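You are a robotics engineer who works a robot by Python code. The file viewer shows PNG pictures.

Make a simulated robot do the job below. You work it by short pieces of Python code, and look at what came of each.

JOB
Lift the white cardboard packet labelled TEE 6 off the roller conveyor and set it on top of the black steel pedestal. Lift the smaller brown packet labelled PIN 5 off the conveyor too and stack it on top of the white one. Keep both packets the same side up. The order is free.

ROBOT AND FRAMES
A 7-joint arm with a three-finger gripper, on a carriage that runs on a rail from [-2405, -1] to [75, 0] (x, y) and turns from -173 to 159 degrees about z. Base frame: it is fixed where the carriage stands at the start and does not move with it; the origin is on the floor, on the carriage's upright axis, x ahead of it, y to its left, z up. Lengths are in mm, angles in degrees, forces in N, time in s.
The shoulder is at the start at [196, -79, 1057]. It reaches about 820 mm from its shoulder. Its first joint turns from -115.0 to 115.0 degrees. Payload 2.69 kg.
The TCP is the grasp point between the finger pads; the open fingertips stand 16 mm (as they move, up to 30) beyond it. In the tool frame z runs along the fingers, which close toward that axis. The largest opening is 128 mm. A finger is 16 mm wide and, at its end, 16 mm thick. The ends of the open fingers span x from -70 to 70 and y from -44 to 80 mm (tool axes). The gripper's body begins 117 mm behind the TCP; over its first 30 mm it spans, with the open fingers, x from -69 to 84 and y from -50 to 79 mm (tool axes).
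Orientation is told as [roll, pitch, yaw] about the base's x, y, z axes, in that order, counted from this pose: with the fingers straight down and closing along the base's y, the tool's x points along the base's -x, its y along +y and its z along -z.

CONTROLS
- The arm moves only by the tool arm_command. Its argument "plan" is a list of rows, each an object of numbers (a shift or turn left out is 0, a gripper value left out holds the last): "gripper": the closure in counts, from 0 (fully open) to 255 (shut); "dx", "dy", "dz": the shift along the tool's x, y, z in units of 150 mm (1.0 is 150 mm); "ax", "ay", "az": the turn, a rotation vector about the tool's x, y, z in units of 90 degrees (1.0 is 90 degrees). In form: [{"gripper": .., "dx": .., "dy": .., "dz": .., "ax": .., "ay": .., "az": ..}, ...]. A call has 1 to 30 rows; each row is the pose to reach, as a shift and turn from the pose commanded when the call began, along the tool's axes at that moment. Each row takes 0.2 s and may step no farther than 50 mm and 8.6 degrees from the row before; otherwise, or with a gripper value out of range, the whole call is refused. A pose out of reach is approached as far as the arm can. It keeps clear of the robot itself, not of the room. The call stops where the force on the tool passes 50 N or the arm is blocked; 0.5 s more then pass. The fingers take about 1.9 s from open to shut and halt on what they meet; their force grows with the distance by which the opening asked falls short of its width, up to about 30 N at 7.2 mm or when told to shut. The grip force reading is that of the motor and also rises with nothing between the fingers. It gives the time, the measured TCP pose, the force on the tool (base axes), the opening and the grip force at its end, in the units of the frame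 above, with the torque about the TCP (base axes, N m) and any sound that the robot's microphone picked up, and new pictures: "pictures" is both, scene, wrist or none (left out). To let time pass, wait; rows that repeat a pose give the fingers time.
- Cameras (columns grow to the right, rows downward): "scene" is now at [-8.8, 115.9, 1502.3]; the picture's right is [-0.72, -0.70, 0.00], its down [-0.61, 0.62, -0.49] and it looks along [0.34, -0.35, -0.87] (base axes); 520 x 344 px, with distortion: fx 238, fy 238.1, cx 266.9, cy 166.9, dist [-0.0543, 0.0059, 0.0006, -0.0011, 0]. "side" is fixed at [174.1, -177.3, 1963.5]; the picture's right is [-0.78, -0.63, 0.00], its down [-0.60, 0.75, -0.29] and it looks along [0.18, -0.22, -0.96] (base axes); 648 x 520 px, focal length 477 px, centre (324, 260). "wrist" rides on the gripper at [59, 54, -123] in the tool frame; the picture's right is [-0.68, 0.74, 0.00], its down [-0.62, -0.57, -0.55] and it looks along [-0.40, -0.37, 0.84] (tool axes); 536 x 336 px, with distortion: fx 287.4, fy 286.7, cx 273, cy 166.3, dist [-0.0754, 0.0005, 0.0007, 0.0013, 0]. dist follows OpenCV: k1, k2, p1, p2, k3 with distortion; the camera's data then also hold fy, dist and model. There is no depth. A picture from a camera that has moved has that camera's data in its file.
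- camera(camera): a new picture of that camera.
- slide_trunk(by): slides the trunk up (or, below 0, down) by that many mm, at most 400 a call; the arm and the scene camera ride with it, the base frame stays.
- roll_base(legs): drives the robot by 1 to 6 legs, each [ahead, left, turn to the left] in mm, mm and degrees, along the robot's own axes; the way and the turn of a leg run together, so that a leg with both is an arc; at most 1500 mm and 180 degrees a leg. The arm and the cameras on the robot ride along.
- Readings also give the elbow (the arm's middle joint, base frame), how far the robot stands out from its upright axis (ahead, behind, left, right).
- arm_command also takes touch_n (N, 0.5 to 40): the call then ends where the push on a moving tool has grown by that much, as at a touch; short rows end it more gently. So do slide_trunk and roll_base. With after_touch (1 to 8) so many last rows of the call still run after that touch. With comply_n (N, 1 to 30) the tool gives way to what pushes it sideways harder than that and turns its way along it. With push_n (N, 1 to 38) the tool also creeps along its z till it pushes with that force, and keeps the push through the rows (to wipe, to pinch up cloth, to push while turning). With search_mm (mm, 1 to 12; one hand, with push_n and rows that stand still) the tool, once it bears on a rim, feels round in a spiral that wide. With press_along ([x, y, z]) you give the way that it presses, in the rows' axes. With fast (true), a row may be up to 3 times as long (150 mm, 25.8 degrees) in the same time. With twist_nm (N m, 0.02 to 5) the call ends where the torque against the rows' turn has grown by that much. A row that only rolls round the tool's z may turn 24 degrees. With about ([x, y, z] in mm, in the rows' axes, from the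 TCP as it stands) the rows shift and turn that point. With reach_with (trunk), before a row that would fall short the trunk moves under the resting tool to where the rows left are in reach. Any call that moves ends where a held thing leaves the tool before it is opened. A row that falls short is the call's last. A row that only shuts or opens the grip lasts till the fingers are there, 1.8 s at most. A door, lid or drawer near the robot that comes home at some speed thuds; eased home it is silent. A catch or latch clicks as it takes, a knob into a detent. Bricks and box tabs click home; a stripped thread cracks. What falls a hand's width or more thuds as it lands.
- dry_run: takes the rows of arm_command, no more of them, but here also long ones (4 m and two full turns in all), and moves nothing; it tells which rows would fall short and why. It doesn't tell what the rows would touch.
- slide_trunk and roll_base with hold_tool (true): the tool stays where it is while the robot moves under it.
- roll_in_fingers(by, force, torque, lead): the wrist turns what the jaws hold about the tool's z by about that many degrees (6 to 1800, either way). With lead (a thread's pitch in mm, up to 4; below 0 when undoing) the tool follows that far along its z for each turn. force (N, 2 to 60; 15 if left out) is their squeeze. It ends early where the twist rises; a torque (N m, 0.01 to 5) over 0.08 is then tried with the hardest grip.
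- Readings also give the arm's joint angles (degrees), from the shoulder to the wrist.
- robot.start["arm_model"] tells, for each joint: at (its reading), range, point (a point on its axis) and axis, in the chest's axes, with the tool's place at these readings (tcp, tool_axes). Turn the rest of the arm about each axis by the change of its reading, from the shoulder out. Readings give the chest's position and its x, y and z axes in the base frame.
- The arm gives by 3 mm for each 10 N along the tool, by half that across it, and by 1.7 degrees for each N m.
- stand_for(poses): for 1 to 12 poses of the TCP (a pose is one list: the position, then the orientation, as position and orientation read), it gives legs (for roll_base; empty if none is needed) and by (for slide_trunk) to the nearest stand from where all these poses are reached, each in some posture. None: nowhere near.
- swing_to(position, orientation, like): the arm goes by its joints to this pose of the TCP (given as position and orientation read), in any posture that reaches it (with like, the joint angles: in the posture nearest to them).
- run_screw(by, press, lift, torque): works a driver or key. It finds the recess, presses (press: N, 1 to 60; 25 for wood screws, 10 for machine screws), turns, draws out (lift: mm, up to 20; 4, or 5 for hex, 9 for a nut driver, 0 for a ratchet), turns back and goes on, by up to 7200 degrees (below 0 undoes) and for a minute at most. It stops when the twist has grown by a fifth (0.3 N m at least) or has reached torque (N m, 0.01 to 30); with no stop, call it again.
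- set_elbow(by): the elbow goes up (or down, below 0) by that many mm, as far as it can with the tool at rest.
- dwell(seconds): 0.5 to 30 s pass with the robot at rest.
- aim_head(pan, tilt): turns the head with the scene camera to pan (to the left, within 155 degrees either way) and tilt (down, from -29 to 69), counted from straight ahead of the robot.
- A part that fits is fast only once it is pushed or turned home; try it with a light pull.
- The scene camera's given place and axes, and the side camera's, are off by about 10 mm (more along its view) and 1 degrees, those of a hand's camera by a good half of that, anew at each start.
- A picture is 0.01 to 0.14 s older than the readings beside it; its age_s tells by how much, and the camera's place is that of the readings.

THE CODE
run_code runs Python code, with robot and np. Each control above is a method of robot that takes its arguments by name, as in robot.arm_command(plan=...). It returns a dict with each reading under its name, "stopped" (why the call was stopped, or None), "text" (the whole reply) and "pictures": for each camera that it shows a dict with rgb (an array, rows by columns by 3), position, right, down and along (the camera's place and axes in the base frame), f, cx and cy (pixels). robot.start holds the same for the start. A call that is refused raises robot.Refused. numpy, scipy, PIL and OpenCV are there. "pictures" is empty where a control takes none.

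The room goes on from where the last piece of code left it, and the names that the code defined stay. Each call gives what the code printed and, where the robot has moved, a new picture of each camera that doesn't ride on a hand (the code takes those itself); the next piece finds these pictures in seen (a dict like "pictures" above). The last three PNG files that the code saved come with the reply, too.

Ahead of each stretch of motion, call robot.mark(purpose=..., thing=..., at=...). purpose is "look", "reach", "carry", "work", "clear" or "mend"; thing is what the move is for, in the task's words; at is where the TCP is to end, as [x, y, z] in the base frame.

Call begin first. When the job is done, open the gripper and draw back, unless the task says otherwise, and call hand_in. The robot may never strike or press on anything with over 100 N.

Request:
begin()

```text
The code runs in /workdir/runs/start0.
t: 0.0
position: [530.1, -262.8, 1139.1]
orientation: [0.0, 0.1, 0.0]
wrist_force: [0.1, 0.2, -0.1]
ft_torque: [0.01, 0.03, 0.01]
width: 127.9
finger_force: 0.0
joint angles: [30.0, -1.2, 30.1, 40.1, -55.3, 141.8, -84.1]
elbow: [348.1, -164.1, 1309.6]
trunk travel left (down, up): [-694.0, 296.0]
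robot x, y, heading: [0.8, 0.7, 0.0]
stands out: [611.0, 2615.0, 231.0, 315.0]
chest position: [-0.8, 0.3, 1076.9]
chest axes: [[1.0, 0.0, 0.0], [0.0, 1.0, 0.0], [0.0, 0.0, 1.0]]
head pan, tilt: [-45.9, 60.4]
at 0 s; pictures: scene, side
```

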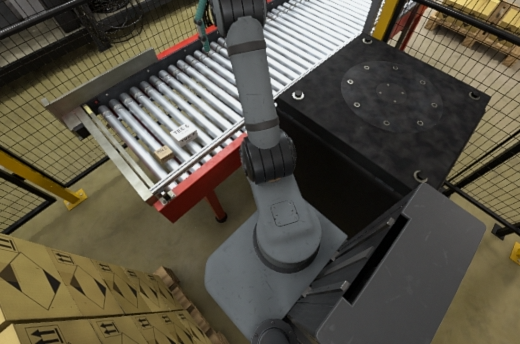

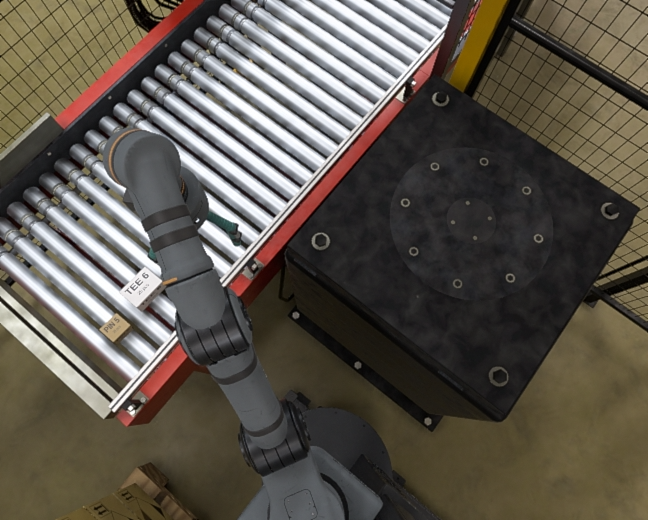

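```python
from PIL import Image
import cv2
s=robot.start
print(s.keys())
for k,v in s.items():
    if k!='pictures': print(k,v)
for k,p in s['pictures'].items():
    print(k,{a:b for a,b in p.items() if a!='rgb'})
w=robot.camera(camera='wrist')
print(w.keys())
pw=w['pictures']['wrist']
print({a:b for a,b in pw.items() if a!='rgb'})
def crop(p,box,sc,name):
    im=Image.fromarray(p['rgb']).crop(box)
    im=im.resize((im.width*sc,im.height*sc),Image.BICUBIC); im.save(name)
crop(s['pictures']['side'],(80,240,200,360),8,'a.png')
crop(s['pictures']['scene'],(140,100,220,180),12,'b.png')
crop(pw,(0,0,536,336),2,'c.png')
```

```text
dict_keys(['stopped', 'text', 't', 'position', 'orientation', 'wrist_force', 'ft_torque', 'width', 'finger_force', 'joint angles', 'elbow', 'trunk travel left (down, up)', 'robot x, y, heading', 'stands out', 'chest position', 'chest axes', 'head pan, tilt', 'pictures', 'arm_model'])
stopped None
text t: 0.0
position: [530.1, -262.8, 1139.1]
orientation: [0.0, 0.1, 0.0]
wrist_force: [0.1, 0.2, -0.1]
ft_torque: [0.01, 0.03, 0.01]
width: 127.9
finger_force: 0.0
joint angles: [30.0, -1.2, 30.1, 40.1, -55.3, 141.8, -84.1]
elbow: [348.1, -164.1, 1309.6]
trunk travel left (down, up): [-694.0, 296.0]
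robot x, y, heading: [0.8, 0.7, 0.0]
stands out: [611.0, 2615.0, 231.0, 315.0]
chest position: [-0.8, 0.3, 1076.9]
chest axes: [[1.0, 0.0, 0.0], [0.0, 1.0, 0.0], [0.0, 0.0, 1.0]]
head pan, tilt: [-45.9, 60.4]
t 0.0
position [530.1, -262.8, 1139.1]
orientation [0.0, 0.1, 0.0]
wrist_force [0.1, 0.2, -0.1]
ft_torque [0.01, 0.03, 0.01]
width 127.9
finger_force 0.0
joint angles [30.0, -1.2, 30.1, 40.1, -55.3, 141.8, -84.1]
elbow [348.1, -164.1, 1309.6]
trunk travel left (down, up) [-694.0, 296.0]
robot x, y, heading [0.8, 0.7, 0.0]
stands out [611.0, 2615.0, 231.0, 315.0]
chest position [-0.8, 0.3, 1076.9]
chest axes [[1.0, 0.0, 0.0], [0.0, 1.0, 0.0], [0.0, 0.0, 1.0]]
head pan, tilt [-45.9, 60.4]
arm_model {'at': [30.01, -1.19, 30.08, 40.07, -55.29, 141.81, -84.11], 'range': [[-112.0, 112.0], [-135.0, 135.0], [-18.0, 155.0], [2.0, 147.0], [-164.0, 164.0], [-164.0, 164.0], [-172.0, 172.0]], 'point': [[60.0, 0.0, -100.0], [196.0, -78.5, -20.0], [196.0, -78.5, 0.0], [348.7, -162.6, 230.9], [399.7, -190.7, 289.3], [530.3, -262.5, 343.1], [530.3, -262.5, 273.1]], 'axis': [[0.0, 0.0, -1.0], [0.0, 0.0, -1.0], [0.4822, 0.8761, 0.0], [0.4822, 0.8761, 0.0], [0.824, -0.4535, 0.3395], [0.8617, 0.0886, -0.4997], [0.0005, 0.0001, -1.0]], 'slides': [False, False, False, False, False, False, False], 'tcp': [530.5, -262.5, 63.1], 'tool_axes': [[-1.0, 0.0003, -0.0005], [0.0003, 1.0, 0.0001], [0.0005, 0.0001, -1.0]]}
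scene {'position': array([  -8.8,  115.9, 1502.3]), 'right': array([-0.718 , -0.6961,  0.    ]), 'down': array([-0.6053,  0.6244, -0.4937]), 'along': array([ 0.3437, -0.3545, -0.8696]), 'f': 238.0, 'cx': 266.9, 'cy': 166.9, 'fy': 238.1, 'dist': array([-0.0543,  0.0059,  0.0006, -0.0011,  0.    ]), 'model': 'radial', 'age_s': 0.045}
wrist {'position': array([ 470.5, -209.6, 1263.2]), 'right': array([0.6772, 0.7359, 0.0008]), 'down': array([ 0.6144, -0.566 ,  0.5498]), 'along': array([ 0.405 , -0.3717, -0.8353]), 'f': 287.4, 'cx': 273.0, 'cy': 166.3, 'fy': 286.7, 'dist': array([-0.0754,  0.0005,  0.0007,  0.0013,  0.    ]), 'model': 'radial', 'age_s': 0.049}
side {'position': array([ 174.1, -177.3, 1963.5]), 'right': array([-0.7789, -0.6272,  0.    ]), 'down': array([-0.6011,  0.7465, -0.2854]), 'along': array([ 0.179 , -0.2223, -0.9584]), 'f': 476.6, 'cx': 324.0, 'cy': 260.0, 'age_s': 0.054}
dict_keys(['stopped', 'text', 'taken', 'pictures'])
{'position': array([ 470.6, -209.6, 1263.2]), 'right': array([6.771e-01, 7.360e-01, 7.000e-04]), 'down': array([ 0.6144, -0.5658,  0.5499]), 'along': array([ 0.4051, -0.3718, -0.8352]), 'f': 287.4, 'cx': 273.0, 'cy': 166.3, 'fy': 286.7, 'dist': array([-0.0754,  0.0005,  0.0007,  0.0013,  0.    ]), 'model': 'radial', 'age_s': 0.048}
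at 0 s; pictures: a.png, b.png, c.png
```

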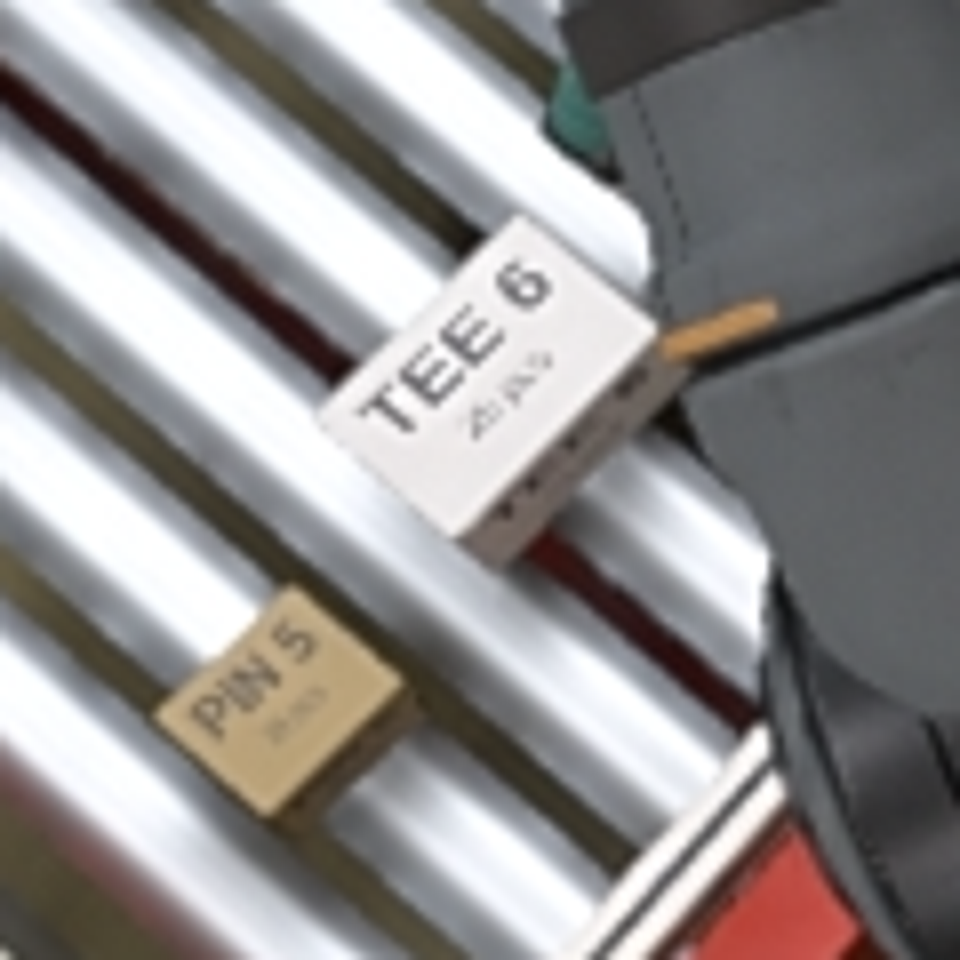

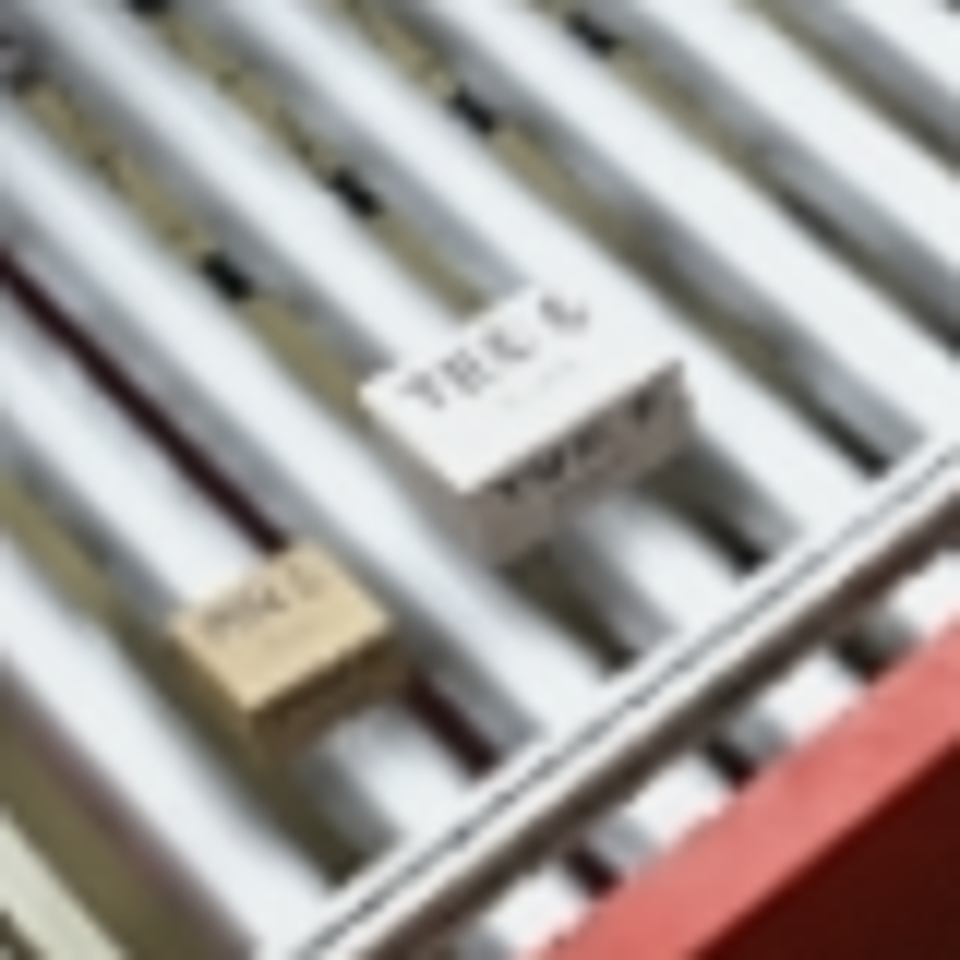

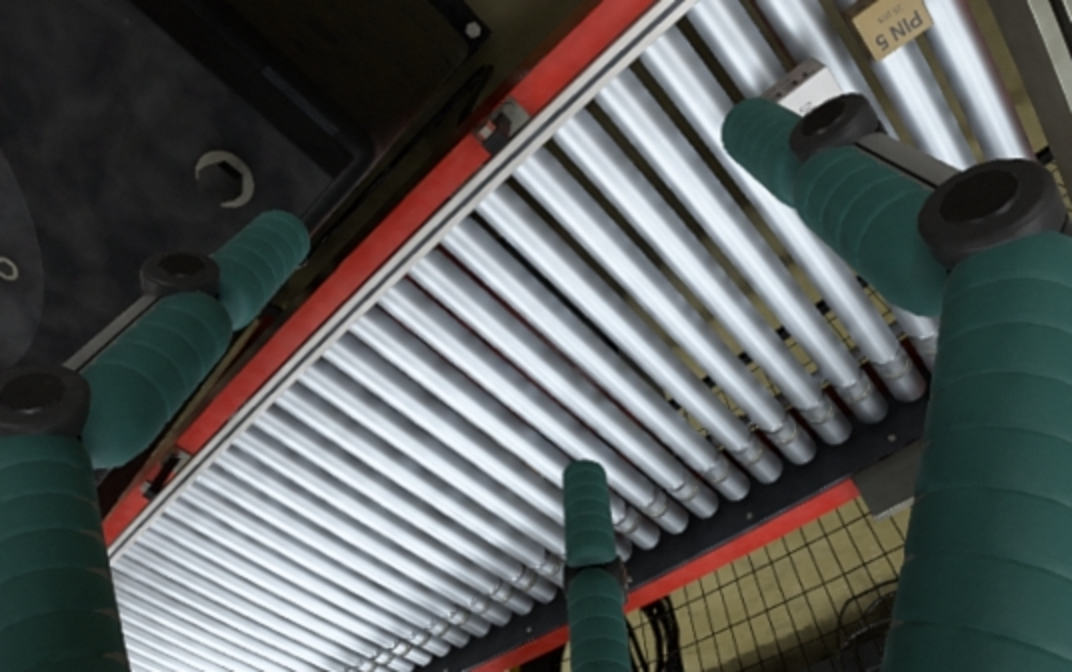

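```python
def Kmat(p):
    return np.array([[p['f'],0,p['cx']],[0,p.get('fy',p['f']),p['cy']],[0,0,1.]])
def Rm(p):
    R=np.array([p['right'],p['down'],p['along']],float)
    u,_,vt=np.linalg.svd(R); return u@vt
def ray(p,uv):
    d=np.array(p.get('dist',np.zeros(5)),float)
    x=cv2.undistortPointsIter(np.array([[uv]],float),Kmat(p),d,None,None,(3,100,1e-9))[0,0]
    v=Rm(p).T@np.array([x[0],x[1],1]); return np.array(p['position'],float),v/np.linalg.norm(v)
def proj(p,X):
    X=np.atleast_2d(np.array(X,float))
    Xc=(X-p['position'])@Rm(p).T
    d=np.array(p.get('dist',np.zeros(5)),float)
    return cv2.projectPoints(Xc,np.zeros(3),np.zeros(3),Kmat(p),d)[0][:,0]
def onz(p,uv,z):
    o,v=ray(p,uv); return o+v*(z-o[2])/v[2]
def tri(obs):
    A=np.zeros((3,3));b=np.zeros(3);rs=[]
    for p,uv in obs:
        o,v=ray(p,uv);M=np.eye(3)-np.outer(v,v);A+=M;b+=M@o;rs.append((o,M))
    X=np.linalg.solve(A,b); return X,[round(float(np.linalg.norm(M@(X-o))),1) for o,M in rs]
def avgpic(cam,n=6):
    ps=[robot.camera(camera=cam)['pictures'][cam] for i in range(n)]
    p=dict(ps[0]); p['rgb']=np.mean([q['rgb'] for q in ps],0).round().astype(np.uint8); return p
S0=avgpic('side');C0=avgpic('scene');W0=avgpic('wrist')
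np.set_printoptions(precision=1,suppress=True)
def un(box,sc,uv): return (box[0]+uv[0]/sc-0.5,box[1]+uv[1]/sc-0.5)
sw=[un((80,240),8,q) for q in [(318,418),(522,213),(660,330),(455,538)]]
cw=[un((140,100),12,q) for q in [(358,388),(575,268),(685,358),(465,493)]]
sb=[un((80,240),8,q) for q in [(152,715),(293,585),(408,685),(267,817)]]
cb=[un((140,100),12,q) for q in [(165,622),(312,542),(393,625),(247,712)]]
for a,b in zip(sw+sb,cw+cb):
    print(tri([(S0,a),(C0,b)]))
crop(W0,(370,0,490,80),8,'a.png')
crop(S0,(270,60,648,440),3,'b.png')
crop(C0,(260,20,510,210),4,'c.png')
```

```text
(array([820.7, -53.6, 610.5]), [12.9, 12.9])
(array([ 824.2, -155.2,  594.2]), [14.4, 14.4])
(array([ 749.2, -155.8,  599.8]), [15.4, 15.4])
(array([751.4, -53.7, 606.1]), [13.9, 13.9])
(array([797.5,  61.3, 591.2]), [13.6, 13.6])
(array([796.4,  -1.9, 581.3]), [13.7, 13.7])
(array([736.4,  -2. , 584.6]), [12.8, 12.8])
(array([739.2,  61.3, 590.8]), [13.3, 13.3])
at 0 s; pictures: a.png, b.png, c.png
```

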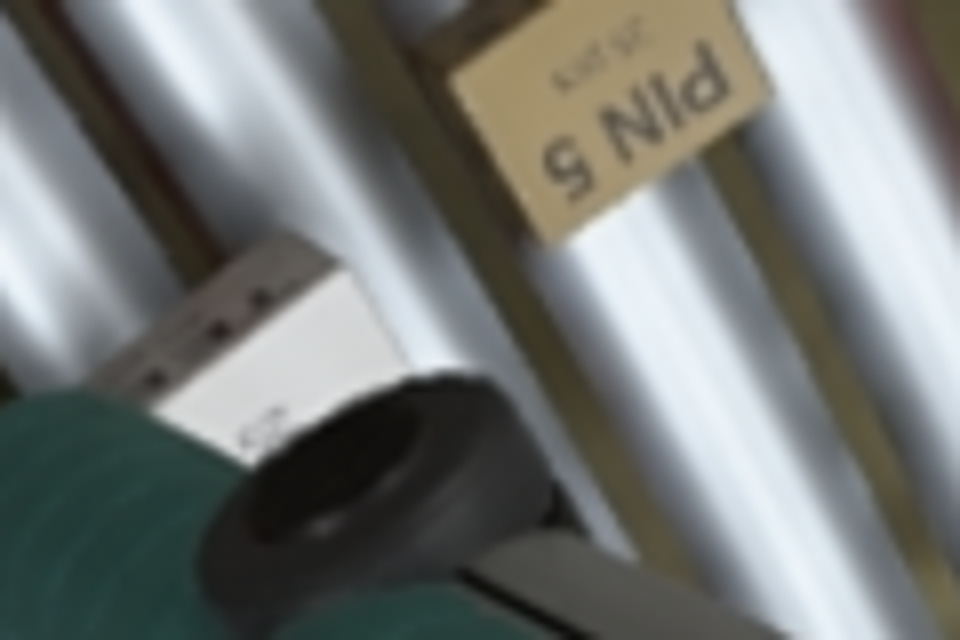

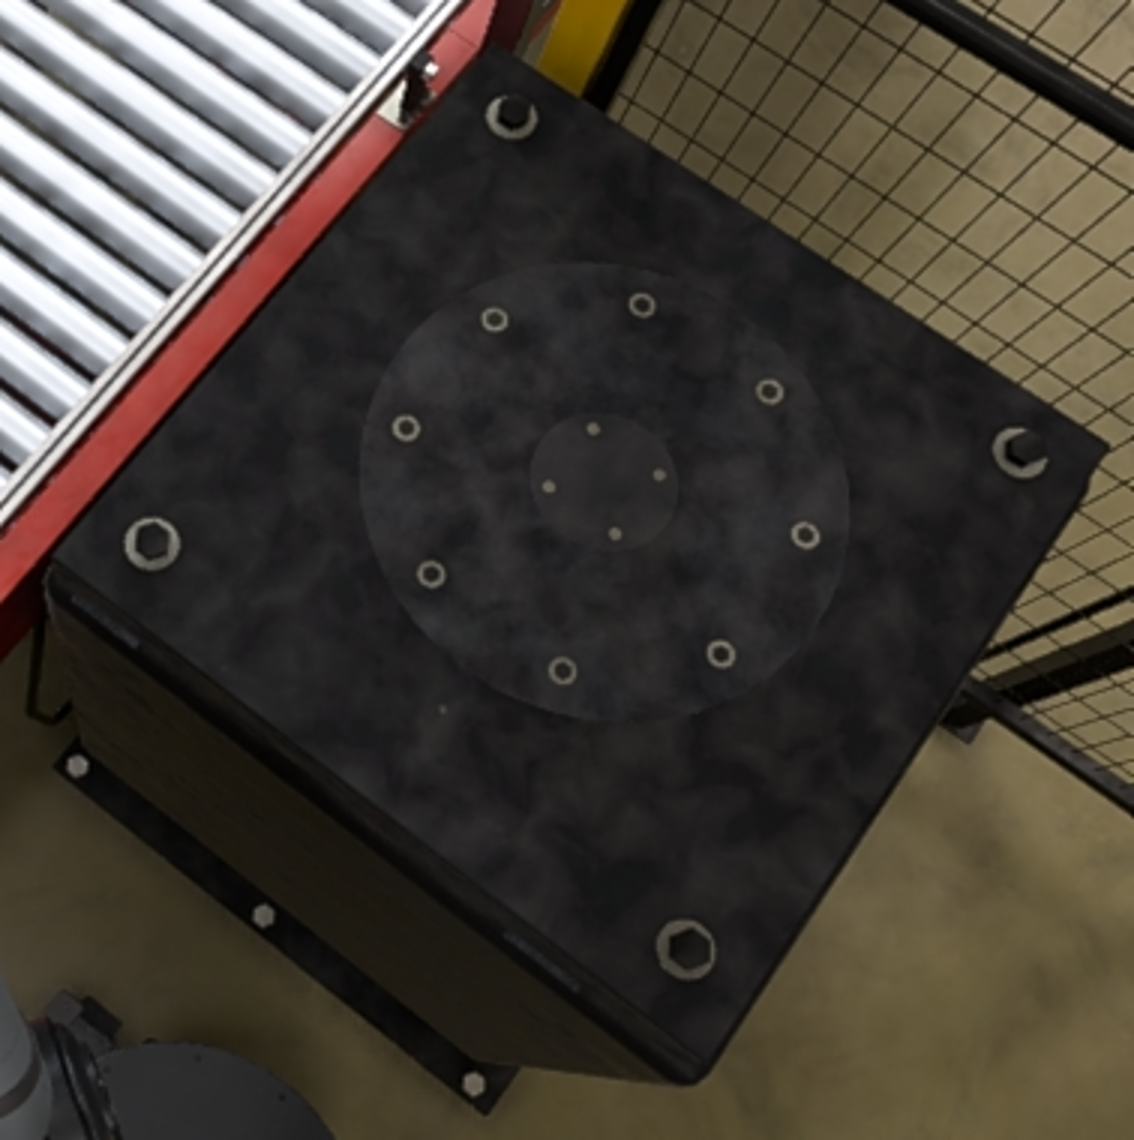

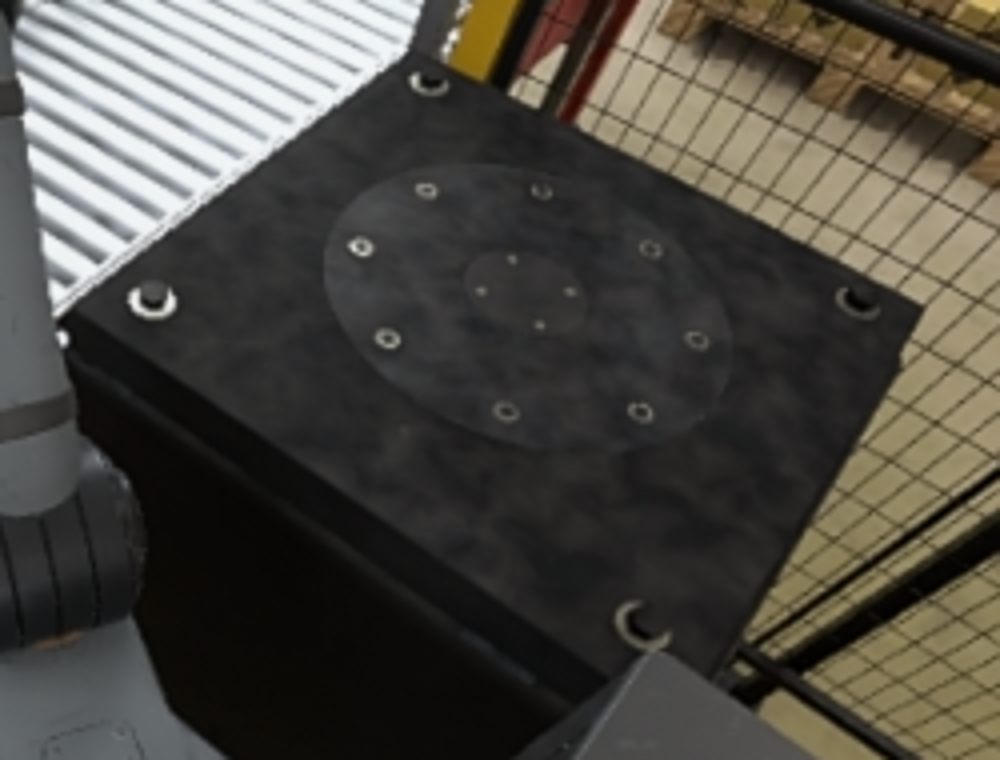

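```python
from scipy.optimize import least_squares
from scipy.spatial.transform import Rotation as Rot
sp=[un((270,60),3,q) for q in [(152,544),(511,117),(1019,453),(686,950),(405,428),(494,319),(642,305),(769,391),(805,535),(720,654),(562,671),(431,574),(593,429),(659,475),(615,534),(549,486)]]
cp=[un((260,20),4,q) for q in [(152,302),(429,84),(857,303),(643,626),(360,247),(426,190),(541,190),(651,248),(697,340),(640,412),(506,411),(387,339),(512,260),(570,292),(540,325),(481,291)]]
for a,b in zip(sp,cp): print(tri([(S0,a),(C0,b)]))
crop(W0,(0,0,280,170),4,'a.png')
crop(S0,(220,220,380,380),6,'b.png')
```

```text
(array([ 417.1, -483.5,  815.7]), [12.6, 12.6])
(array([  420.6, -1020.8,   813.1]), [12.9, 12.9])
(array([ -112.8, -1008.9,   823.6]), [11.0, 11.0])
(array([-114.3, -475.8,  832.6]), [10.7, 10.7])
(array([ 312.4, -702.7,  816.1]), [12.3, 12.3])
(array([ 313. , -837.9,  814.6]), [12.1, 12.1])
(array([ 218.2, -929.2,  818.2]), [11.3, 11.3])
(array([  85. , -926.8,  820.6]), [11.6, 11.6])
(array([  -9.6, -831.7,  820.6]), [11.5, 11.5])
(array([  -9.4, -697.4,  822.4]), [11.4, 11.4])
(array([  84. , -604. ,  823.6]), [11.7, 11.7])
(array([ 217. , -607.6,  817.8]), [11.9, 11.9])
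(array([ 185. , -803.3,  816.3]), [11.5, 11.5])
(array([ 116.8, -801.8,  818.3]), [11.5, 11.5])
(array([ 116.1, -732.2,  820.9]), [11.8, 11.8])
(array([ 184.5, -734.6,  818.4]), [11.8, 11.8])
at 0 s; pictures: a.png, b.png
```

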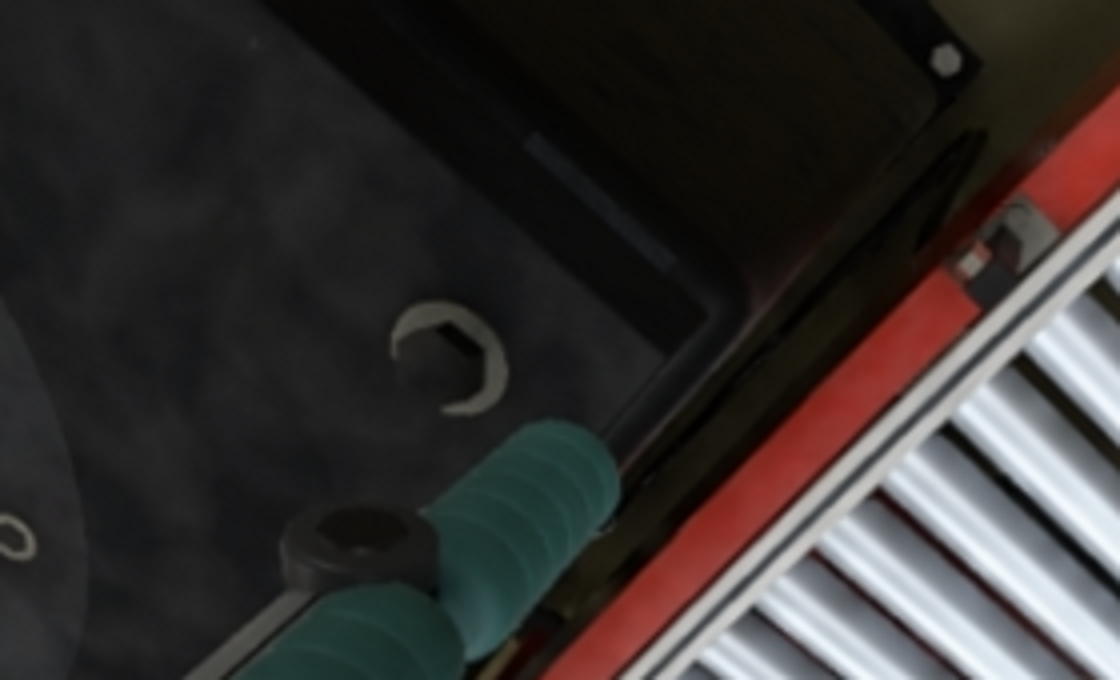

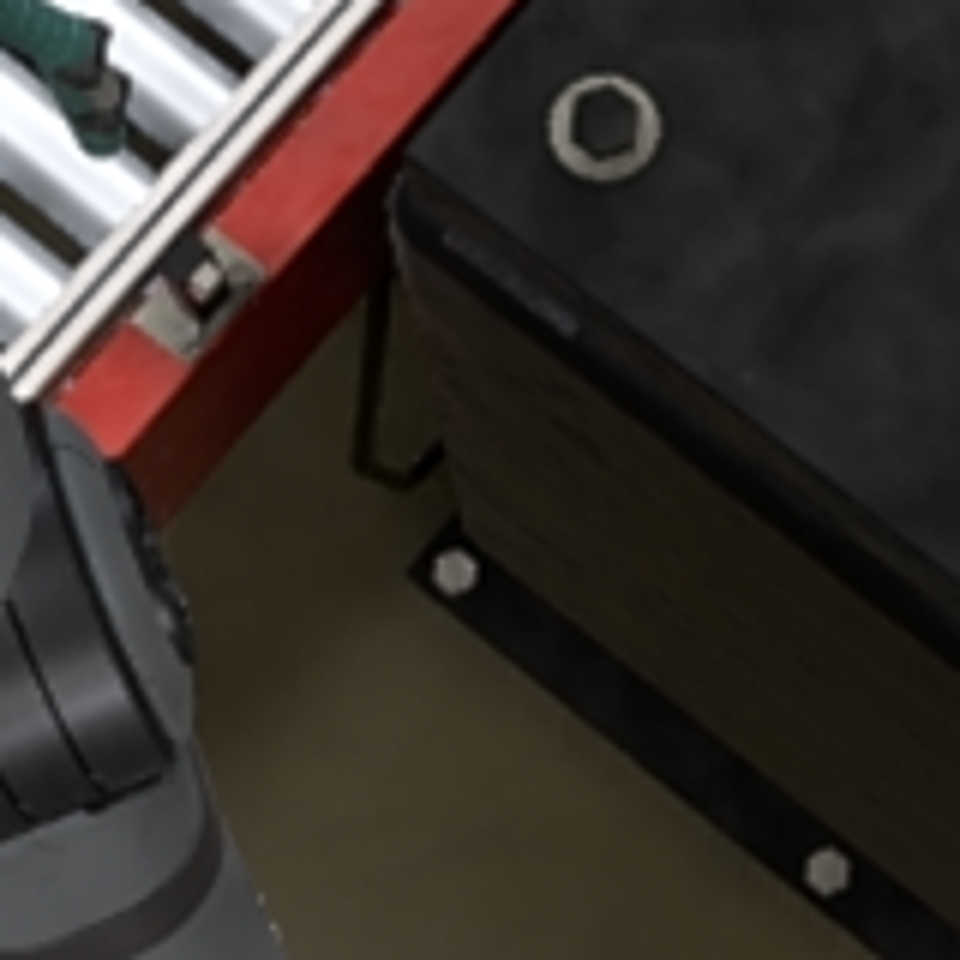

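```python
def adj(p,e):
    R=Rm(p); R2=Rot.from_rotvec(np.radians(e[3:])).as_matrix()@R
    q=dict(p); q['position']=np.array(p['position'],float)+R.T@e[:3]; q['right'],q['down'],q['along']=R2; return q
obs=[] # (camtype,pic,name,uv)
for i,(a,b) in enumerate(zip(sp,cp)):
    obs+= [('side',S0,f'p{i}',a),('scene',C0,f'p{i}',b)]
for i in range(4):
    obs+=[('side',S0,f'w{i}',sw[i]),('side',S0,f'b{i}',sb[i]),('scene',C0,f'b{i}',cb[i])]
    if i!=1: obs+=[('scene',C0,f'w{i}',cw[i])]
obs+=[('wrist',W0,'b0',un((370,0),8,(773,92))),('wrist',W0,'b1',un((370,0),8,(548,247))),('wrist',W0,'b2',un((370,0),8,(449,76))),('wrist',W0,'w3',un((370,0),8,(346,268)))]
obs+=[('wrist',W0,'p0',un((0,0),4,(449,358))),('wrist',W0,'p11',un((0,0),4,(12,537)))]
obs+=[('wrist',W0,'p16',un((0,0),4,(254,42))),('side',S0,'p16',un((270,60),3,(443,710))),('scene',C0,'p16',un((260,20),4,(404,430)))]
obs+=[('wrist',W0,'p17',un((0,0),4,(667,356))),('side',S0,'p17',un((220,220),6,(405,155)))]
obs+=[('wrist',W0,'f0',un((0,0),4,(946,60))),('side',S0,'f0',un((220,220),6,(455,572)))]
obs+=[('wrist',W0,'f1',un((0,0),4,(970,262))),('side',S0,'f1',un((220,220),6,(205,280)))]
# bottom corners
obs+=[('side',S0,'w7',un((80,240),8,(497,572))),('scene',C0,'w7',un((140,100),12,(492,565))),('wrist',W0,'w7',un((370,0),8,(287,228))),('scene',C0,'w6',un((140,100),12,(697,432)))]
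obs+=[('scene',C0,'b7',un((140,100),12,(275,762))),('scene',C0,'b6',un((140,100),12,(415,675))),('wrist',W0,'b6',un((370,0),8,(410,50)))]
def corners(b):
    cx,cy,zt,yaw,lx,ly,h=b
    c,s_=np.cos(np.radians(yaw)),np.sin(np.radians(yaw))
    out=[]
    for z in (zt,zt-h):
        for sx,sy in [(1,1),(1,-1),(-1,-1),(-1,1)]:
            out.append([cx+c*sx*lx/2-s_*sy*ly/2,cy+s_*sx*lx/2+c*sy*ly/2,z])
    return np.array(out)
def BA(obs,verbose=False):
    names=sorted({o[2] for o in obs if o[2][0] in 'pf'})
    init=[tri([(o[1],o[3]) for o in obs if o[2]==n])[0] for n in names]
    x0=np.r_[np.zeros(18),[785,-105,600,0,70,100,50],[767,30,585,0,55,62,35],820,np.ravel(init)]
    ci={'side':0,'scene':6,'wrist':12}
    def pts(x):
        P={n:x[33+3*i:36+3*i] for i,n in enumerate(names)}
        for i,c in enumerate(corners(x[18:25])):P[f'w{i}']=c
        for i,c in enumerate(corners(x[25:32])):P[f'b{i}']=c
        return P
    def f(x):
        P=pts(x);r=[];cache={}
        for t,p,n,uv in obs:
            if id(p) not in cache: cache[id(p)]=adj(p,x[ci[t]:ci[t]+6])
            r+=list((proj(cache[id(p)],P[n])[0]-uv)/0.5)
        r+=list(x[:18]/np.array([6,6,10,.6,.6,.6]*2+[3.5,3.5,5,.35,.35,.35]))
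        r+=[(P[n][2]-x[32])/2.5 for n in names if n[0]=='p']
        r.append((x[20]-x[24]-x[27]+x[31])/1.5)
        return np.array(r)
    so=least_squares(f,x0,loss='soft_l1',f_scale=2)
    sd=np.sqrt(np.diag(np.linalg.inv(so.jac.T@so.jac)))
    x=so.x
    print('cams',x[:18].reshape(3,6));print('white',x[18:25],sd[18:25]);print('brown',x[25:32],sd[25:32]);print('ped',x[32],sd[32],'cost',so.cost)
    r=so.fun[:2*len(obs)].reshape(-1,2)*0.5
    for o,e in zip(obs,r):
        if np.linalg.norm(e)>1: print(o[0],o[2],e)
    if verbose:
        for n,v in pts(x).items(): print(n,v)
    return x,pts(x)
X,P=BA(obs,True)
```

```text
cams [[19.7  5.9 20.4 -0.4 -1.4  0.1]
 [14.9 -5.2 13.8 -0.5 -0.8  0.1]
 [19.   1.3 -5.2 -0.4  5.4  0.1]]
white [ 730.9 -138.7  638.7   -1.9   67.3   97.6   47.4] [11.6 10.  13.5  0.7  1.8  1.9  2.5]
brown [713.2 -12.  619.6  -3.6  55.4  61.1  28.6] [11.2 10.4 13.8  0.7  1.4  1.3  2.4]
ped 838.5527858949055 10.270089053707734 cost 669.2986317393043
side p0 [1.3 3.3]
scene p0 [ 1.2 -1.1]
side p11 [ 0.  -3.6]
scene p11 [ 0.1 -1.9]
side b0 [ 0.8 -0.7]
wrist b2 [ 0.  -1.3]
wrist p0 [1.7 0.2]
wrist p11 [  0.1 -59. ]
wrist p16 [-44.8  -0.1]
side p16 [-0.6 -2.2]
scene p16 [-3.9 10.5]
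side p17 [0.5 2.1]
side f1 [-0.1  2. ]
f0 [ 397.1 -391.7  265.4]
f1 [ 502.9 -366.4  704.9]
p0 [ 374.2 -493.   854.7]
p1 [  388.1 -1027.1   838.8]
p10 [  62.7 -625.2  838.4]
p11 [ 197.5 -634.   836.3]
p12 [ 160.2 -817.3  838. ]
p13 [  93.7 -817.5  838.2]
p14 [  93.6 -750.   838.6]
p15 [ 160.1 -750.7  838.2]
p16 [ 119.9 -573.3  741.4]
p17 [ 435.9 -438.3  840.4]
p2 [ -133.8 -1028.1   840.1]
p3 [-132.7 -503.1  838.7]
p4 [ 284.2 -717.3  837.9]
p5 [ 284.2 -849.3  838.1]
p6 [ 192.  -942.2  839.1]
p7 [  62.1 -942.4  839.4]
p8 [ -30.2 -849.4  838.6]
p9 [ -29.4 -717.7  838.2]
w0 [766.2 -91.  638.7]
w1 [ 762.9 -188.6  638.7]
w2 [ 695.6 -186.4  638.7]
w3 [698.9 -88.8 638.7]
w4 [766.2 -91.  591.3]
w5 [ 762.9 -188.6  591.3]
w6 [ 695.6 -186.4  591.3]
w7 [698.9 -88.8 591.3]
b0 [742.7  16.7 619.6]
b1 [738.9 -44.3 619.6]
b2 [683.7 -40.8 619.6]
b3 [687.5  20.2 619.6]
b4 [742.7  16.7 591. ]
b5 [738.9 -44.3 591. ]
b6 [683.7 -40.8 591. ]
b7 [687.5  20.2 591. ]
at 0 s; pictures: none, as the robot has not moved
```

```python
obs=[o for o in obs if not(o[0]=='wrist' and o[2] in('p11','p16'))]
obs.append(('wrist',W0,'p4',un((0,0),4,(12,537))))
X,P=BA(obs,True)
```

```text
cams [[ 2.4  2.6 -1.1 -0.1 -0.8  0.2]
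 [-2.2 -4.5 -5.8 -0.6 -0.   0.2]
 [-0.  -0.6  2.1  0.2 -0.  -0. ]]
white [ 753.4 -109.4  651.8   -1.6   68.7   98.2   43.8] [ 7.3  4.9 10.7  0.7  1.6  1.6  2.4]
brown [733.   18.8 636.6  -2.2  55.5  62.6  28.7] [ 7.   5.2 10.7  0.7  1.3  1.2  2.3]
ped 846.4438128257739 7.866102297114353 cost 29.021507422799864
wrist b2 [ 1.  -1.3]
wrist w3 [ 0.3 -1.1]
wrist w7 [-0.8  0.7]
f0 [ 454.7 -388.5   33.9]
f1 [ 533.5 -348.   696.8]
p0 [ 405.3 -480.   846.6]
p1 [  410.3 -1006.2   847.1]
p10 [  80.7 -604.8  846.5]
p11 [ 211.2 -604.7  845.9]
p12 [ 179.9 -797.1  846. ]
p13 [ 113.1 -797.4  846.1]
p14 [ 112.5 -729.9  846.5]
p15 [ 179.5 -730.4  846.3]
p16 [ 136.8 -517.9  846.1]
p17 [ 463.  -419.4  845.3]
p2 [ -114.1 -1008.4   847. ]
p3 [-116.8 -482.7  846.8]
p4 [ 303.9 -696.   847.2]
p5 [ 305.  -828.8  846.4]
p6 [ 212.6 -921.9  847.1]
p7 [  82.  -922.4  847. ]
p8 [ -11.4 -829.6  846.1]
p9 [ -11.4 -697.8  845.9]
w0 [789.1 -61.3 651.8]
w1 [ 786.3 -159.4  651.8]
w2 [ 717.7 -157.5  651.8]
w3 [720.5 -59.3 651.8]
w4 [789.1 -61.3 608. ]
w5 [ 786.3 -159.4  608. ]
w6 [ 717.7 -157.5  608. ]
w7 [720.5 -59.3 608. ]
b0 [761.9  49.  636.6]
b1 [759.5 -13.6 636.6]
b2 [704.  -11.4 636.6]
b3 [706.5  51.2 636.6]
b4 [761.9  49.  607.9]
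b5 [759.5 -13.6 607.9]
b6 [704.  -11.4 607.9]
b7 [706.5  51.2 607.9]
at 0 s; pictures: none, as the robot has not moved
```

```python
R0=np.diag([-1.,1,-1])
def Rof(o): return Rot.from_euler('xyz',o,degrees=True).as_matrix()@R0
cur={'position':s['position'],'orientation':s['orientation']}
def bez(pts,n=400):
    from math import comb
    pts=np.array(pts,float);k=len(pts)-1;t=np.linspace(0,1,n)[:,None]
    return sum(comb(k,i)*t**i*(1-t)**(k-i)*pts[i] for i in range(k+1))
def rows_for(ctrl,ori,grip=None,step=42,n=None):
    p0=np.array(cur['position'],float);Ra=Rof(cur['orientation']);Rb=Rof(ori)
    c=bez([p0]+list(ctrl));L=np.r_[0,np.cumsum(np.linalg.norm(np.diff(c,axis=0),axis=1))]
    rv=Rot.from_matrix(Ra.T@Rb).as_rotvec(degrees=True)
    m=n or 2
    while True:
        v=np.minimum(1,np.minimum(np.arange(m)+0.7,m-np.arange(m)-0.5)/3.0);u=np.cumsum(v)/v.sum()
        if n or (v.max()/v.sum()*L[-1]<=step and v.max()/v.sum()*np.linalg.norm(rv)<8): break
        m+=1
    rows=[];path=[]
    for a in u:
        p=np.array([np.interp(a*L[-1],L,c[:,j]) for j in range(3)]);d=Ra.T@(p-p0)/150;r=rv*a/90
        row=dict(dx=d[0],dy=d[1],dz=d[2],ax=r[0],ay=r[1],az=r[2]);row={k:float(x) for k,x in row.items()}
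        if grip is not None: row['gripper']=grip
        rows.append(row);path.append(p)
    return rows,np.array(path)
def run(rows,**k):
    global cur
    r=robot.arm_command(plan=rows,**k);cur=r;print(r['text']);return r
rows,path=rows_for([[740,-110,1020],[753,-101.5,850],[753,-101.5,735]],[0,0,-1.6],grip=25)
print(len(rows));print(robot.dry_run(plan=rows)['text'])
print(robot.stand_for(poses=[[753,-101,640,0,0,-2],[733,20,635,0,0,-2],[295,-520,880,0,0,-2],[295,-520,1050,0,0,-2]])['text'])
for q in [(360,470),(380,590),(440,660),(520,705),(620,722),(850,500),(590,262)]:
    a=onz(adj(S0,X[:6]),un((270,60),3,q),846);print(a,np.linalg.norm(a[:2]-[146.3,-763.6]))
```

```text
16
would fall short: row 8, 9, 10, 11, 12, 13, 14, 15, 16 (row 8: the arm is stretched; short by 19.0 mm and 0.0 degrees; no clear posture reaches the last pose from here; it does with the tool turned by [10.0, -11.0, 0.0] degrees about the base axes; with reach_with the robot looks for a place from which the rows are in reach)
legs: None
by: None
[ 311.5 -641.7  846. ] 205.3354778039797
[ 235.8 -567.2  846. ] 215.84451962730208
[ 162.9 -550.1  846. ] 214.14685536620271
[  91.2 -560.4  846. ] 210.5808676302404
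[  20.9 -599.5  846. ] 206.56074884564399
[ -24.5 -880.6  846. ] 207.03527425807056
[ 271.3 -928.7  846. ] 207.13853038730602
at 0 s; pictures: scene, side
```

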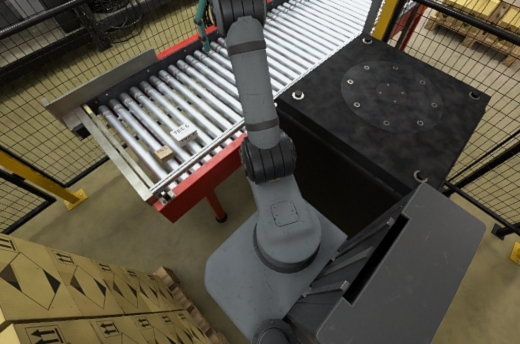

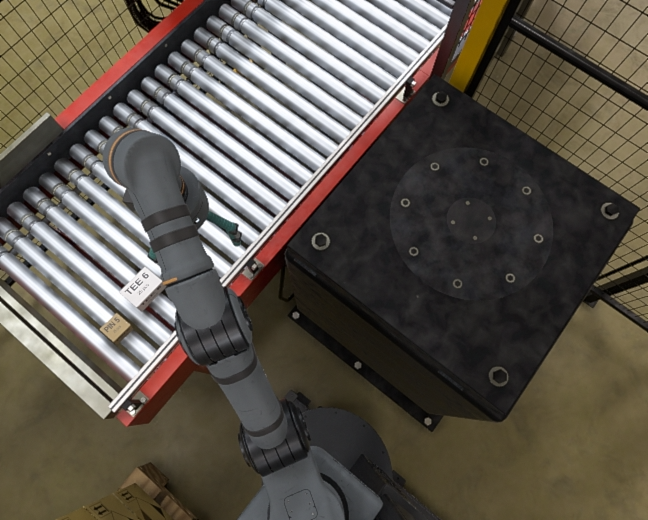

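```python
for ps in ([[753,-101,640,0,0,-2]],[[733,20,635,0,0,-2]],[[295,-520,880,0,0,-2]],[[295,-520,1050,0,0,-2]],[[753,-101,640,0,0,-2],[733,20,635,0,0,-2]],[[753,-101,640,0,0,-2],[733,20,635,0,0,-2],[295,-520,880,0,0,-2]],[[753,-101,640,0,0,-2],[733,20,635,0,0,-2],[295,-520,880,0,0,-60],[295,-520,1000,0,0,-60]]):
    print(ps,robot.stand_for(poses=ps)['text'].replace('\n',' '))
am=s['arm_model']
def fk(q):
    T=np.eye(4);pts=[]
    for a,a0,p,ax in zip(q,am['at'],am['point'],am['axis']):
        p=np.array(p);ax=np.array(ax);ax=ax/np.linalg.norm(ax)
        pts.append((T@np.r_[p,1])[:3])
        R=Rot.from_rotvec(ax*np.radians(a-a0)).as_matrix();M=np.eye(4);M[:3,:3]=R;M[:3,3]=p-R@p;T=T@M
    return (T@np.r_[am['tcp'],1])[:3],T[:3,:3]@np.array(am['tool_axes']).T,np.array(pts)
for e in (2,10,20,40,80,120,147):
    q=list(am['at']);q[3]=e;p=fk(q)[2];print(e,np.linalg.norm(p[5]-p[2]))
```

```text
[[753, -101, 640, 0, 0, -2]] legs: [[72.2, 0.0, 0.0]] by: -100.0
[[733, 20, 635, 0, 0, -2]] legs: [[72.2, 0.0, 0.0], [0.0, 0.0, 15.0]] by: -100.0
[[295, -520, 880, 0, 0, -2]] legs: [[0.0, 0.0, -15.0]] by: 0.0
[[295, -520, 1050, 0, 0, -2]] legs: [[0.0, 0.0, -15.0]] by: 200.0
[[753, -101, 640, 0, 0, -2], [733, 20, 635, 0, 0, -2]] legs: [[72.2, 0.0, 0.0], [0.0, 0.0, 15.0]] by: -100.0
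[[753, -101, 640, 0, 0, -2], [733, 20, 635, 0, 0, -2], [295, -520, 880, 0, 0, -2]] legs: [[72.2, 0.0, 0.0]] by: 0.0
[[753, -101, 640, 0, 0, -2], [733, 20, 635, 0, 0, -2], [295, -520, 880, 0, 0, -60], [295, -520, 1000, 0, 0, -60]] legs: [[72.2, 0.0, 0.0]] by: 0.0
2 521.3748717063835
10 524.3935850219075
20 524.6114449686621
40 513.2242706612635
80 445.0537079798738
120 324.38201898556594
147 221.3088870093965
at 0 s; pictures: scene, side
```

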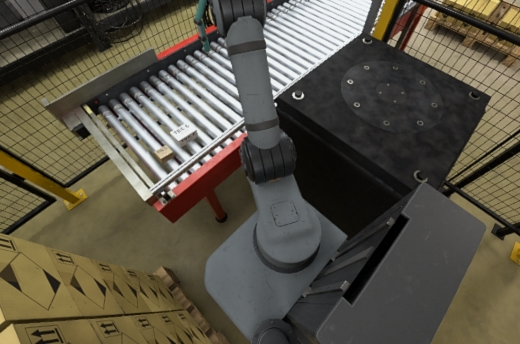

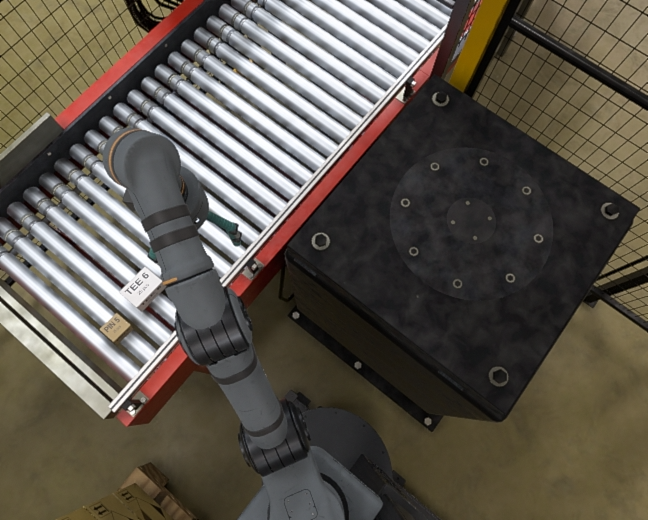

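```python
lo,hi=np.array(am['range']).T
def ik(pos,ori,q0,chest=(71.4,0.3,1076.9),hd=0):
    Rc=Rot.from_euler('z',hd,degrees=True).as_matrix()
    pt=Rc.T@(np.array(pos)-chest);Rt=Rc.T@Rof(ori)
    def f(q):
        p,R,_=fk(q);return np.r_[p-pt,5*Rot.from_matrix(R@Rt.T).as_rotvec(degrees=True),0.03*(q-q0)]
    so=least_squares(f,np.clip(q0,lo+1e-3,hi-1e-3),bounds=(lo,hi));return so.x,np.linalg.norm(so.fun[:6])
for dz in (0,-40,40):
  print('dz',dz)
  q=np.array(am['at'])
  for pos,yaw in [([602,-262,1139],0),([680,-180,1040],0),([730,-120,900],0),([753,-101,735],0),([753,-101,635],0),([753,-101,760],0),([650,-240,920],0),([480,-400,960],0),([300,-520,960],0),([300,-520,880],0),([300,-520,1000],0),([480,-400,980],0),([650,-150,900],0),([733,20,730],0),([733,20,635],0)]:
    q,e=ik(pos,[0,0,yaw],q,chest=(71.4,0.3,1076.9+dz));p=fk(q)[2];print(pos,q,round(e,1),round(np.linalg.norm(p[5]-p[2])))
```

```text
dz 0
[602, -262, 1139] [ 29.9  -1.1  29.9  40.7 -54.7 141.  -83.5] 0.0 513
[680, -180, 1040] [ 19.2  -1.4  33.   60.4 -33.  104.8 -50.8] 0.1 486
[730, -120, 900] [ 12.9  -2.1  45.5  71.1 -20.9  74.7 -31.7] 0.0 465
[753, -101, 735] [ 10.6  -1.8  68.3  65.3 -14.3  54.1 -23.1] 0.0 477
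[753, -101, 635] [ 10.2  -1.3  85.9  51.5 -13.   49.6 -22. ] 0.0 500
[753, -101, 760] [ 10.8  -2.   64.7  66.7 -15.1  56.7 -23.9] 0.0 474
[650, -240, 920] [ 23.4   2.   35.8  85.1 -19.1  69.5 -44.5] 0.0 432
[480, -400, 960] [ 42.8   8.7  25.2  93.7 -19.9  71.9 -71.4] 0.0 409
[300, -520, 960] [ 62.4  13.4  28.7  87.7 -21.   75.  -96.9] 0.0 425
[300, -520, 880] [ 60.2  16.5  36.   95.7 -15.   56.4 -91.8] 0.0 403
[300, -520, 1000] [  63.3   12.2   26.6   81.3  -24.9   85.6 -100.4] 0.0 442
[480, -400, 980] [ 43.4   7.9  23.9  90.8 -21.7  77.1 -73. ] 0.0 417
[650, -150, 900] [ 15.9   0.4  31.8  98.  -15.7  58.6 -32. ] 0.0 396
[733, 20, 730] [  0.9  -3.7  63.9  77.9 -11.5  44.3  -8.7] 0.0 450
[733, 20, 635] [ 0.4 -3.1 80.1 67.  -9.8 38.1 -7.1] 0.0 473
dz -40
[602, -262, 1139] [  29.2   -0.1   31.7   28.3  -74.3  164.  -103.4] 15.1 522
[680, -180, 1040] [ 43.7 -34.3  53.5   8.4 -74.3 164.  -83.7] 0.1 524
[730, -120, 900] [ 51.8 -52.1  73.2   2.  -48.6 132.5 -48.3] 0.0 521
[753, -101, 735] [ 50.  -52.1  91.5   2.  -32.9 104.6 -30.8] 0.0 521
[753, -101, 635] [ 43.1 -43.8 102.6   2.  -26.5  89.8 -25.8] 0.0 521
[753, -101, 760] [ 51.2 -53.5  86.5   7.1 -32.9 104.5 -30.6] 0.0 524
[650, -240, 920] [ 79.7 -69.8  61.6  22.8 -39.5 117.5 -49.4] 0.0 524
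[480, -400, 960] [110.3 -78.2  51.   35.3 -38.  114.7 -70.1] 0.0 517
[300, -520, 960] [112.  -53.3  37.5  61.9 -29.3  96.6 -88.1] 0.0 483
[300, -520, 880] [112.  -53.3  40.7  75.7 -21.   75.1 -79.8] 0.0 455
[300, -520, 1000] [102.1 -40.8  32.4  61.5 -32.7 104.1 -93.9] 0.0 484
[480, -400, 980] [ 90.6 -55.8  34.2  63.  -30.6  99.5 -65.4] 0.0 481
[650, -150, 900] [ 72.8 -72.7  48.1  55.9 -26.8  90.6 -26.8] 0.0 493
[733, 20, 730] [ 47.4 -62.6  75.4  39.3 -21.7  77.1  -6.5] 0.0 514
[733, 20, 635] [ 43.4 -58.   88.3  34.  -18.5  67.6  -3.9] 0.0 518
dz 40
[602, -262, 1139] [ 26.8   3.3  25.   59.7 -39.3 117.2 -69.4] 0.0 487
[680, -180, 1040] [ 16.    3.   32.9  70.2 -27.3  91.7 -46.3] 0.0 467
[730, -120, 900] [  9.2   2.9  49.   74.4 -18.1  66.4 -30.2] 0.0 458
[753, -101, 735] [  7.3   2.7  74.7  61.6 -13.4  51.  -23.3] 0.0 484
[753, -101, 635] [  8.1   1.5  95.6  39.2 -13.9  52.7 -23.6] 0.0 514
[753, -101, 760] [  7.3   2.6  70.6  64.1 -13.9  52.7 -23.8] 0.0 479
[650, -240, 920] [ 18.5   8.7  39.7  88.3 -16.4  60.9 -43.6] 0.0 424
[480, -400, 960] [ 37.5  16.2  29.1  97.6 -16.9  62.5 -70.6] 0.0 398
[300, -520, 960] [ 57.4  20.4  32.5  91.3 -18.   65.9 -95.8] 0.0 416
[300, -520, 880] [ 55.1  23.5  41.5  96.3 -12.9  49.2 -91.5] 0.0 402
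[300, -520, 1000] [ 58.2  19.2  29.3  86.6 -21.2  75.6 -98.7] 0.0 428
[480, -400, 980] [ 37.9  15.6  27.2  95.4 -18.4  67.3 -71.9] 0.0 404
[650, -150, 900] [  9.8   9.   36.6 100.4 -13.1  50.1 -31.9] 0.0 389
[733, 20, 730] [ -4.3   3.2  70.3  74.6 -10.5  40.7  -9.5] 0.0 458
[733, 20, 635] [-3.9  2.7 88.2 58.7 -9.9 38.4 -8.7] 0.0 489
at 0 s; pictures: none, as the robot has not moved
```

```python
robot.mark(purpose="reach",thing="white cardboard packet labelled TEE 6",at=[753,-101,640])
r=robot.roll_base(legs=[[72,0,0]]);cur=r;print(r['text'])
C1=avgpic('scene');W1=avgpic('wrist');S1=avgpic('side')
crop(W1,(0,0,536,336),2,'a.png')
rows,path=rows_for([[700,-150,1000],[753,-101.5,860],[753,-101.5,735]],[0,0,-1.6],grip=25)
print(len(rows));print(robot.dry_run(plan=rows)['text'])
```

```text
t: 1.7
position: [603.1, -262.1, 1139.9]
orientation: [0.0, 0.1, -0.1]
wrist_force: [0.2, 0.4, 0.1]
ft_torque: [0.01, 0.0, -0.01]
width: 127.9
finger_force: 0.0
joint angles: [30.0, -1.2, 30.1, 40.1, -55.3, 141.8, -84.1]
elbow: [419.3, -162.0, 1310.8]
trunk travel left (down, up): [-694.0, 296.0]
robot x, y, heading: [72.4, -1.9, -0.2]
stands out: [611.0, 2687.0, 231.0, 315.0]
chest position: [71.9, -0.4, 1077.0]
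chest axes: [[1.0, -0.001, -0.0001], [0.001, 1.0, 0.0], [0.0001, 0.0, 1.0]]
head pan, tilt: [-45.9, 60.4]
15
every row is in reach
at 2 s; pictures: scene, side, a.png
```

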